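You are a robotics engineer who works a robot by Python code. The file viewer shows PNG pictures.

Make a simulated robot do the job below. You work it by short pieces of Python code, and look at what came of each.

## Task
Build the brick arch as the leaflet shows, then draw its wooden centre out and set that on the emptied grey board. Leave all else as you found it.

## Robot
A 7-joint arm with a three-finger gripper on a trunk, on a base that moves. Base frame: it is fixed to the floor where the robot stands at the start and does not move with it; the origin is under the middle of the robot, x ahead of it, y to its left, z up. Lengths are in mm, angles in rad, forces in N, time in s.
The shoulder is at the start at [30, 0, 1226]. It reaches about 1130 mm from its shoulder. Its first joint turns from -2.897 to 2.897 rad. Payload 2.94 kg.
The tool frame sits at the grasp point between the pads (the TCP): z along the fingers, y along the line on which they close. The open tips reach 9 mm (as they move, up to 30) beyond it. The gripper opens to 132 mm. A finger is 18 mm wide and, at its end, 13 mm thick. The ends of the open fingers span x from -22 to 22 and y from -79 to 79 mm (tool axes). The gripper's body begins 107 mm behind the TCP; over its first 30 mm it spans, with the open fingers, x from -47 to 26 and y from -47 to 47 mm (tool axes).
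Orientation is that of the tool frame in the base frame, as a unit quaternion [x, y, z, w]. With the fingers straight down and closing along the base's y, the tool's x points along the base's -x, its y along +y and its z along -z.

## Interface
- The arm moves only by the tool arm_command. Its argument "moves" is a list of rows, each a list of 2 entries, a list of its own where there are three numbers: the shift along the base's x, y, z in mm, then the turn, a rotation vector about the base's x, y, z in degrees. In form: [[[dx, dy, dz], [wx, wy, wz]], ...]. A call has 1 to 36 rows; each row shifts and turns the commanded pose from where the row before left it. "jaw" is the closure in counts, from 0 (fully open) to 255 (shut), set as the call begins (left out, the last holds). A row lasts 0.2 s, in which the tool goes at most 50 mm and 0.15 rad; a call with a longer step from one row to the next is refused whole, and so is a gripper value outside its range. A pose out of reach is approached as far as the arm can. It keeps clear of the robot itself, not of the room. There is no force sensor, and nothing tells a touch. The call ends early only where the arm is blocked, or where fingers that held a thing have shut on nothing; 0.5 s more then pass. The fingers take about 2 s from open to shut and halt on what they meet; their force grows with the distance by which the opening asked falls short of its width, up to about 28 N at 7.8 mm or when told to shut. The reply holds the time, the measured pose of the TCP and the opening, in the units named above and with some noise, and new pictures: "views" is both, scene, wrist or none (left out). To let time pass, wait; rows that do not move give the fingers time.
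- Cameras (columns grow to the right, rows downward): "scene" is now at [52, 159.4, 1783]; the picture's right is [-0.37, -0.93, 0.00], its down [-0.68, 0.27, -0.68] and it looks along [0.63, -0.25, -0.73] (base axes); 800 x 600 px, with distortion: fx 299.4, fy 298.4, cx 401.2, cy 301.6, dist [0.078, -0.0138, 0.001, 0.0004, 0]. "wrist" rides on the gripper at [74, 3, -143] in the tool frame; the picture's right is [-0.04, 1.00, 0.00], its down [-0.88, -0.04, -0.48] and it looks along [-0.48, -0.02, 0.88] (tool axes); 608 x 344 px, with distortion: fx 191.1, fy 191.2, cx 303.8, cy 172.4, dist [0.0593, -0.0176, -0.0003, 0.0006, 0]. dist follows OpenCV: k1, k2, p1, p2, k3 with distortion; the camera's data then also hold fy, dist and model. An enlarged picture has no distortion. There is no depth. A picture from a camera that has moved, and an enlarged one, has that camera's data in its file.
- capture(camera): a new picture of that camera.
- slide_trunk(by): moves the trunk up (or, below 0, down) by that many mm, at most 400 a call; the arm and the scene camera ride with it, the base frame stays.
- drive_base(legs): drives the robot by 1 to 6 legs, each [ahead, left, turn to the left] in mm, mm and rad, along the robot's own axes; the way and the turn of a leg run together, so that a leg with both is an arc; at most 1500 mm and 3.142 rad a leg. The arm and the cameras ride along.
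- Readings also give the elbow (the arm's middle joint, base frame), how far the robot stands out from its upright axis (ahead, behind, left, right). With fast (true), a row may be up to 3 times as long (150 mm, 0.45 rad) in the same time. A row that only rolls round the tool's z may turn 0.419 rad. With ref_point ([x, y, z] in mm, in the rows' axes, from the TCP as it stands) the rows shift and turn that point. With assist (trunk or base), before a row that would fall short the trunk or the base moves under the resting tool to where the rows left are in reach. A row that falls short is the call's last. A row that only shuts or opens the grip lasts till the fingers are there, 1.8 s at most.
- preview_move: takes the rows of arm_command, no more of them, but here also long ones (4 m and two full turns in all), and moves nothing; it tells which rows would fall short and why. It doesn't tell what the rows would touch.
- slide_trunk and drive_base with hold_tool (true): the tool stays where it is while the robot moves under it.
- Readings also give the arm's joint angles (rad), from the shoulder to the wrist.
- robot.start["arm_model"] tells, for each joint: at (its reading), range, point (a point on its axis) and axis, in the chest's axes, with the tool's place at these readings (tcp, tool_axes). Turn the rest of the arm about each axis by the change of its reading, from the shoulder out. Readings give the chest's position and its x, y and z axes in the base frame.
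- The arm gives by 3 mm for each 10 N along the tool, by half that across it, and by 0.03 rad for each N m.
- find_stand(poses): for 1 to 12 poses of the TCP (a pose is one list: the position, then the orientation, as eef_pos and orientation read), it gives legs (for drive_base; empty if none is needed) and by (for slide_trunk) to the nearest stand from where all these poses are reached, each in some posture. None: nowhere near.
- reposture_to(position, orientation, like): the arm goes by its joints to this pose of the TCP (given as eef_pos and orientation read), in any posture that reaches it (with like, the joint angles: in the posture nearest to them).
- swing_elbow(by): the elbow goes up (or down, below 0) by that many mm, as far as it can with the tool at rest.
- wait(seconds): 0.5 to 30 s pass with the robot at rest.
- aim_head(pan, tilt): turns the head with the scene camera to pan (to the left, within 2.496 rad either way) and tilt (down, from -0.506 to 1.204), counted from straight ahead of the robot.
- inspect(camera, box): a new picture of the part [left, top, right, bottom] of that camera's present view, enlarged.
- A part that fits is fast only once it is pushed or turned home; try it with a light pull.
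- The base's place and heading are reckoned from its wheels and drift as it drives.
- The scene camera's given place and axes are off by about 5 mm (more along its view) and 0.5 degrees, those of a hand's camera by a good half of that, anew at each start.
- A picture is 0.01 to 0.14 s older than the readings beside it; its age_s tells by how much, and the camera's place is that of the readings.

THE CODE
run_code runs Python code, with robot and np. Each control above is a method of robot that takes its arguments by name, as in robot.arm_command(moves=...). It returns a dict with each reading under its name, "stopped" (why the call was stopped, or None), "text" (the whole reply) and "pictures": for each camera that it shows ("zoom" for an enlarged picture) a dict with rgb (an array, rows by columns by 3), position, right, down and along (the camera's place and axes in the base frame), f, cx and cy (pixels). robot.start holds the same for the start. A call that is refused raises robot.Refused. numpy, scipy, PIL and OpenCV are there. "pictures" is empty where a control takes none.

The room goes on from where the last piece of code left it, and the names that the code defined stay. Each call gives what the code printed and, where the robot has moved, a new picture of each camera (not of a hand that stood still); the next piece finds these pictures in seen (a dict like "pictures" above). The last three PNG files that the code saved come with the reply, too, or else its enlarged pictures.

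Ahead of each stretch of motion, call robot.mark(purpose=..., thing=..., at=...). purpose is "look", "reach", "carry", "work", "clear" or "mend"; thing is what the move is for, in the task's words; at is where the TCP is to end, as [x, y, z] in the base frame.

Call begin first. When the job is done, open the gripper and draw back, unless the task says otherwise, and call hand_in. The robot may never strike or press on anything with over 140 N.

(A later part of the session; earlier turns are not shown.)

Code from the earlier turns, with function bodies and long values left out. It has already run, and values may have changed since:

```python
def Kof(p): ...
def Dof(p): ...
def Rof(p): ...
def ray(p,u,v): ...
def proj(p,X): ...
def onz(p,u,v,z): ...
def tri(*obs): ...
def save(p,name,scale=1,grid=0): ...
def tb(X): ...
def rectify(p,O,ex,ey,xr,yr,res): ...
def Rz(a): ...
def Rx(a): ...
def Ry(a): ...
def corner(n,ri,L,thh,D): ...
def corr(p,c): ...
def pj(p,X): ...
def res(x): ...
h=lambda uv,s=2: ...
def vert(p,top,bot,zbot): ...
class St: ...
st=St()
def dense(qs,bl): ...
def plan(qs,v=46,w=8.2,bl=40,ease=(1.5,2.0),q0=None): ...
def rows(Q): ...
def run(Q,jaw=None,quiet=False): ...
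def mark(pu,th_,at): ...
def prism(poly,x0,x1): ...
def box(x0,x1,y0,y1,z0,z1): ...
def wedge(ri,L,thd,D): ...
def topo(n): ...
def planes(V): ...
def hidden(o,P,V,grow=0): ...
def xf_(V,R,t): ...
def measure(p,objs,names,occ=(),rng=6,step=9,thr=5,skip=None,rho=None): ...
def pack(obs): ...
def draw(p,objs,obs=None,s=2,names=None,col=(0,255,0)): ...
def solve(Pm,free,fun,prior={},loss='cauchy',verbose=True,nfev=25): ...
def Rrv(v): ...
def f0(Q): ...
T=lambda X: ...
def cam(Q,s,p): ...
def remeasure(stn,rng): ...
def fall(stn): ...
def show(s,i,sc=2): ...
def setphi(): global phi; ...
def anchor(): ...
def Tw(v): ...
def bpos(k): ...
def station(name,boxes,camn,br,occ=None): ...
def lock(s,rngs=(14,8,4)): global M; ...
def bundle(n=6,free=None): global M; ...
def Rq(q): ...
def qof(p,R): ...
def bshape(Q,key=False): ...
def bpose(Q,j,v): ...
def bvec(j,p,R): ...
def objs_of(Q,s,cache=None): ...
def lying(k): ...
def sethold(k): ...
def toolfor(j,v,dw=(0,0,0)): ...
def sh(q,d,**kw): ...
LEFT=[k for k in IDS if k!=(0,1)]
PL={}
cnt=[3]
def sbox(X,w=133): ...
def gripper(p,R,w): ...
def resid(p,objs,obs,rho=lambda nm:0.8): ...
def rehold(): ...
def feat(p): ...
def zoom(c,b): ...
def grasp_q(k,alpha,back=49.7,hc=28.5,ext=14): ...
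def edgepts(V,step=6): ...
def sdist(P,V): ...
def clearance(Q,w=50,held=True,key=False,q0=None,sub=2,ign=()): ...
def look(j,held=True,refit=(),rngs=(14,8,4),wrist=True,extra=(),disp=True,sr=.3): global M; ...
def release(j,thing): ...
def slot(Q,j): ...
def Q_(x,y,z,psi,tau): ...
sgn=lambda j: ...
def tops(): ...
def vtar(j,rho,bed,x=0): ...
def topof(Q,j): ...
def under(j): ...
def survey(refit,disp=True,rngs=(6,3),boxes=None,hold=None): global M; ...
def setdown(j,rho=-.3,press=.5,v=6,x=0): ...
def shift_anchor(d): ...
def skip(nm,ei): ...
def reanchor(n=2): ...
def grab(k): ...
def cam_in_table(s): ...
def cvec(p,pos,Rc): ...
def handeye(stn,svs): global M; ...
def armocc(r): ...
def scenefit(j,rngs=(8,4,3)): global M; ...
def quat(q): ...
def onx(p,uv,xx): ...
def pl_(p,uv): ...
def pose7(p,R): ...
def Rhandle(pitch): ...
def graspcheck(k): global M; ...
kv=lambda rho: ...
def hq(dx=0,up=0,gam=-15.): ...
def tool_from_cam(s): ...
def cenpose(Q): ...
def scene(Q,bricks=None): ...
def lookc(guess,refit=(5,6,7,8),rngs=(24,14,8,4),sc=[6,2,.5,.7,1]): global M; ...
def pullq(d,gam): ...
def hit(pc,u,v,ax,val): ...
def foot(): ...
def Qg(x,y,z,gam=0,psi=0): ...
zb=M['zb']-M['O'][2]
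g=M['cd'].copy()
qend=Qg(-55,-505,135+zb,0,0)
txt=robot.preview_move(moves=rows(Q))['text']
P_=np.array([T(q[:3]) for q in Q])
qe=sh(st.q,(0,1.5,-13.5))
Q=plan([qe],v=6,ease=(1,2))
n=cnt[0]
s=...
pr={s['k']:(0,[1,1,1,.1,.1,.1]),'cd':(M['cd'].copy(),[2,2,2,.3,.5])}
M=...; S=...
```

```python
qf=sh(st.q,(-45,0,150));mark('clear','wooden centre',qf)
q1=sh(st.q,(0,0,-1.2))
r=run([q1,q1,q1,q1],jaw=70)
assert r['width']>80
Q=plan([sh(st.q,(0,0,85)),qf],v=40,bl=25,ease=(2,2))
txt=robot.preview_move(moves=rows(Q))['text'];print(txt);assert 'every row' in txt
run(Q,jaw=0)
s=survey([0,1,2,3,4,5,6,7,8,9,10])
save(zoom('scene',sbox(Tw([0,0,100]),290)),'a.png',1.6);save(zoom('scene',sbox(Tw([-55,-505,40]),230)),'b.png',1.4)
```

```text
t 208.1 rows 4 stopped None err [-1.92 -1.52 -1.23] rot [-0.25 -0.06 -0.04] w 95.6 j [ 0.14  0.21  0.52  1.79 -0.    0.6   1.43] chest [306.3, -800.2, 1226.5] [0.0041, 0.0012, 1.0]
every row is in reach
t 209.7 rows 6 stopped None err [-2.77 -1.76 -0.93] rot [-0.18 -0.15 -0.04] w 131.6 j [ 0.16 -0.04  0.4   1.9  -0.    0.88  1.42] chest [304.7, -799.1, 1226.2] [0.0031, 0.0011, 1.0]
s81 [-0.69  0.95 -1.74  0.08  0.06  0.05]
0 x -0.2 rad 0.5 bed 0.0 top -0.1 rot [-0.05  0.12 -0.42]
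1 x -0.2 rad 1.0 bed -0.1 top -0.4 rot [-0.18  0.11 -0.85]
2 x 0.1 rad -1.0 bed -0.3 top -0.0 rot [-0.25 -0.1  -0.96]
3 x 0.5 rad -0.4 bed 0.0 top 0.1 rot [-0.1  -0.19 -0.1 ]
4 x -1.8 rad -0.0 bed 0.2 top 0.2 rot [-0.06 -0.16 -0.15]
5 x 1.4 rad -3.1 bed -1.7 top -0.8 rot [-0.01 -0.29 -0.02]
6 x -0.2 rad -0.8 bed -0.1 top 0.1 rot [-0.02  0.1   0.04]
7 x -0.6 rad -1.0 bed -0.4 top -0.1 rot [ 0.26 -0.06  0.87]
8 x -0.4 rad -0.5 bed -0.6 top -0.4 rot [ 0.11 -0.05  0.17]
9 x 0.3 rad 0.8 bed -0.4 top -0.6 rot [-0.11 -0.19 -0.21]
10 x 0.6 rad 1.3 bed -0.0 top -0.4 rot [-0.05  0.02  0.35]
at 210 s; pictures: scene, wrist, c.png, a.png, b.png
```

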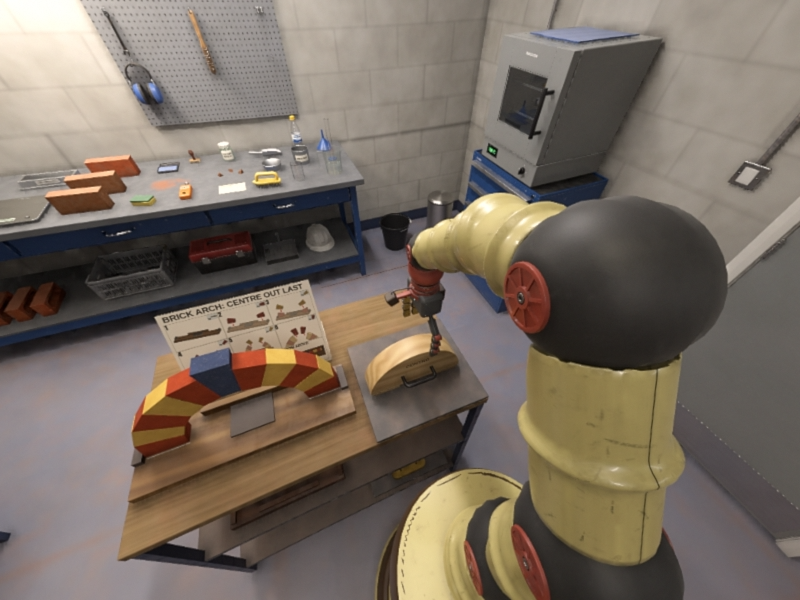

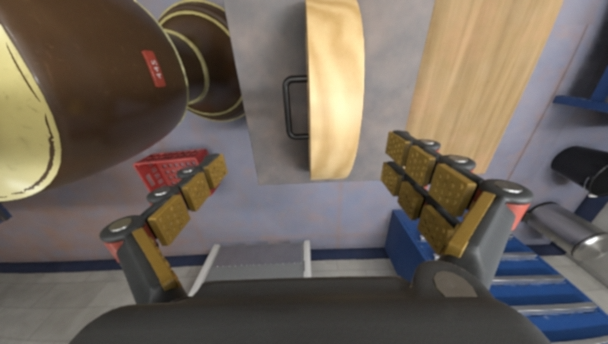

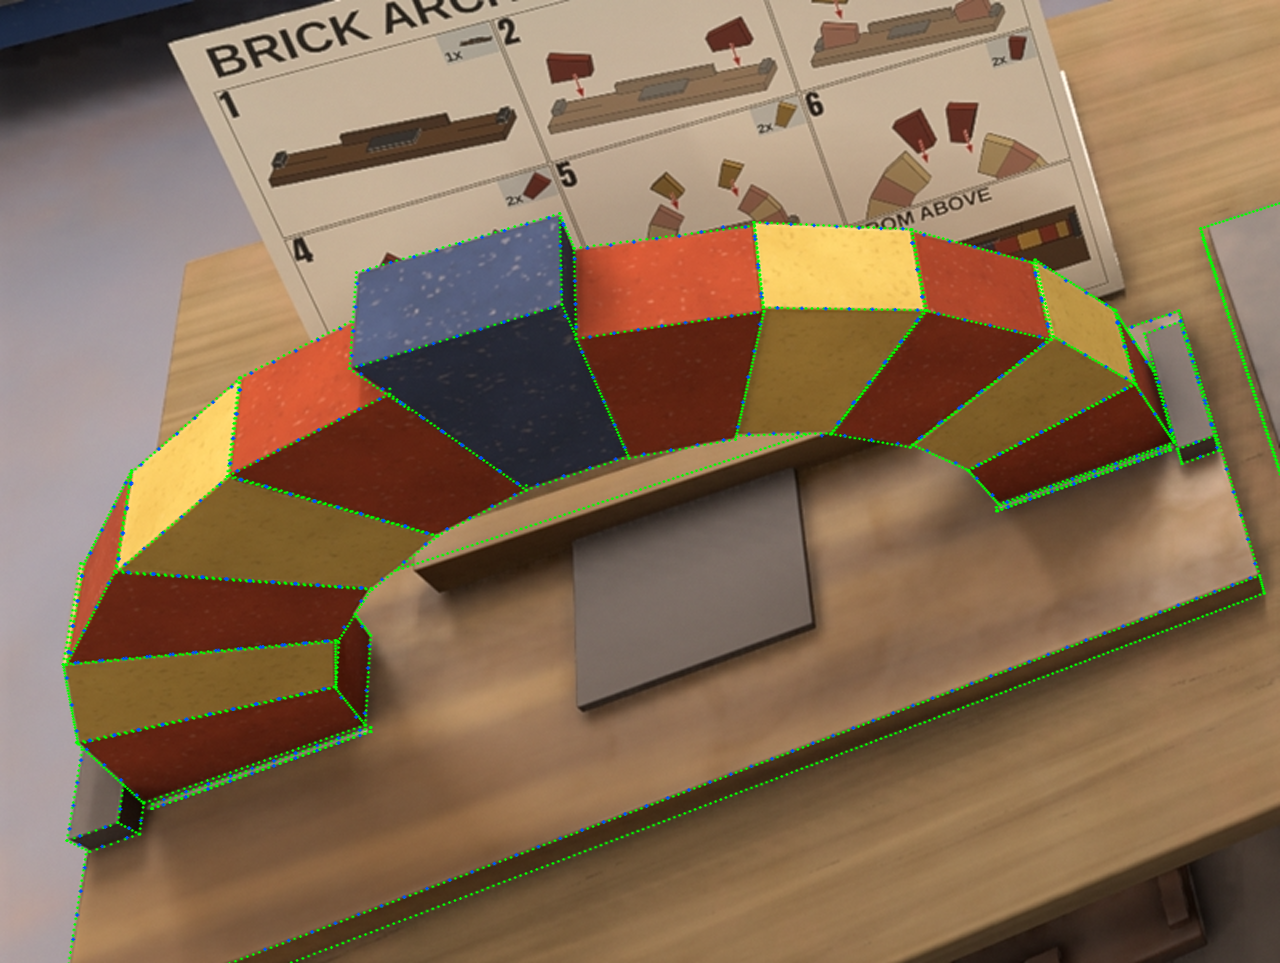

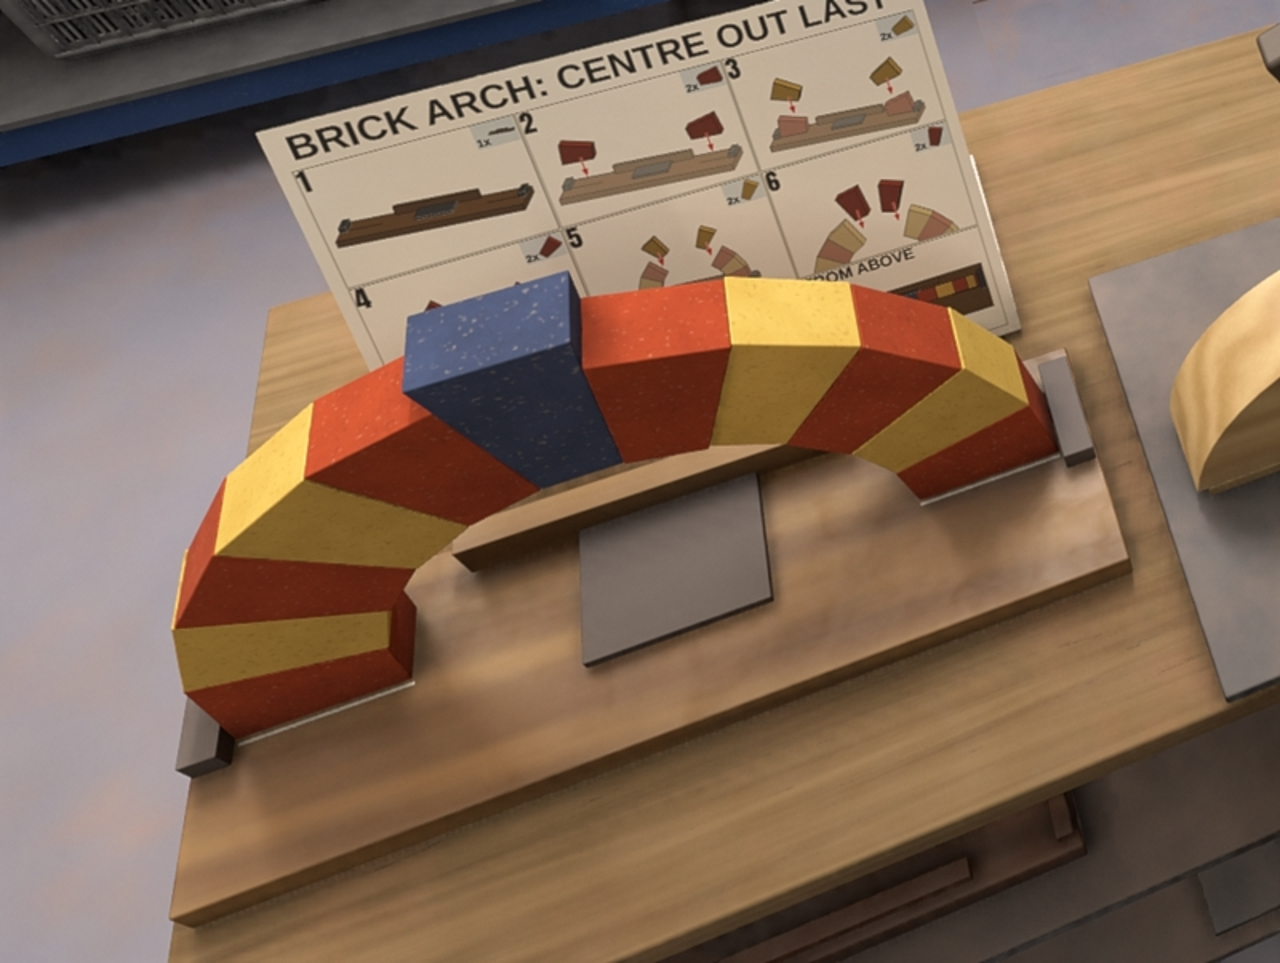

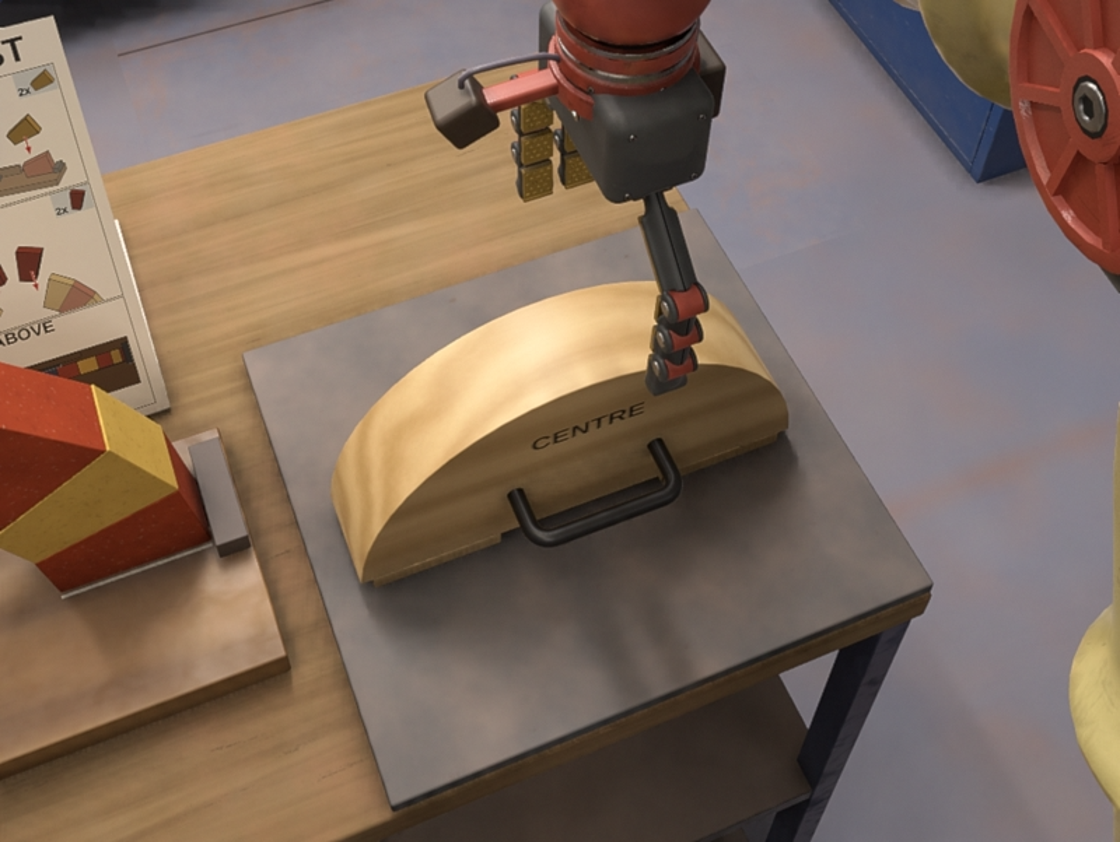

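Request:
hand_in()

```text
Handed in.
```

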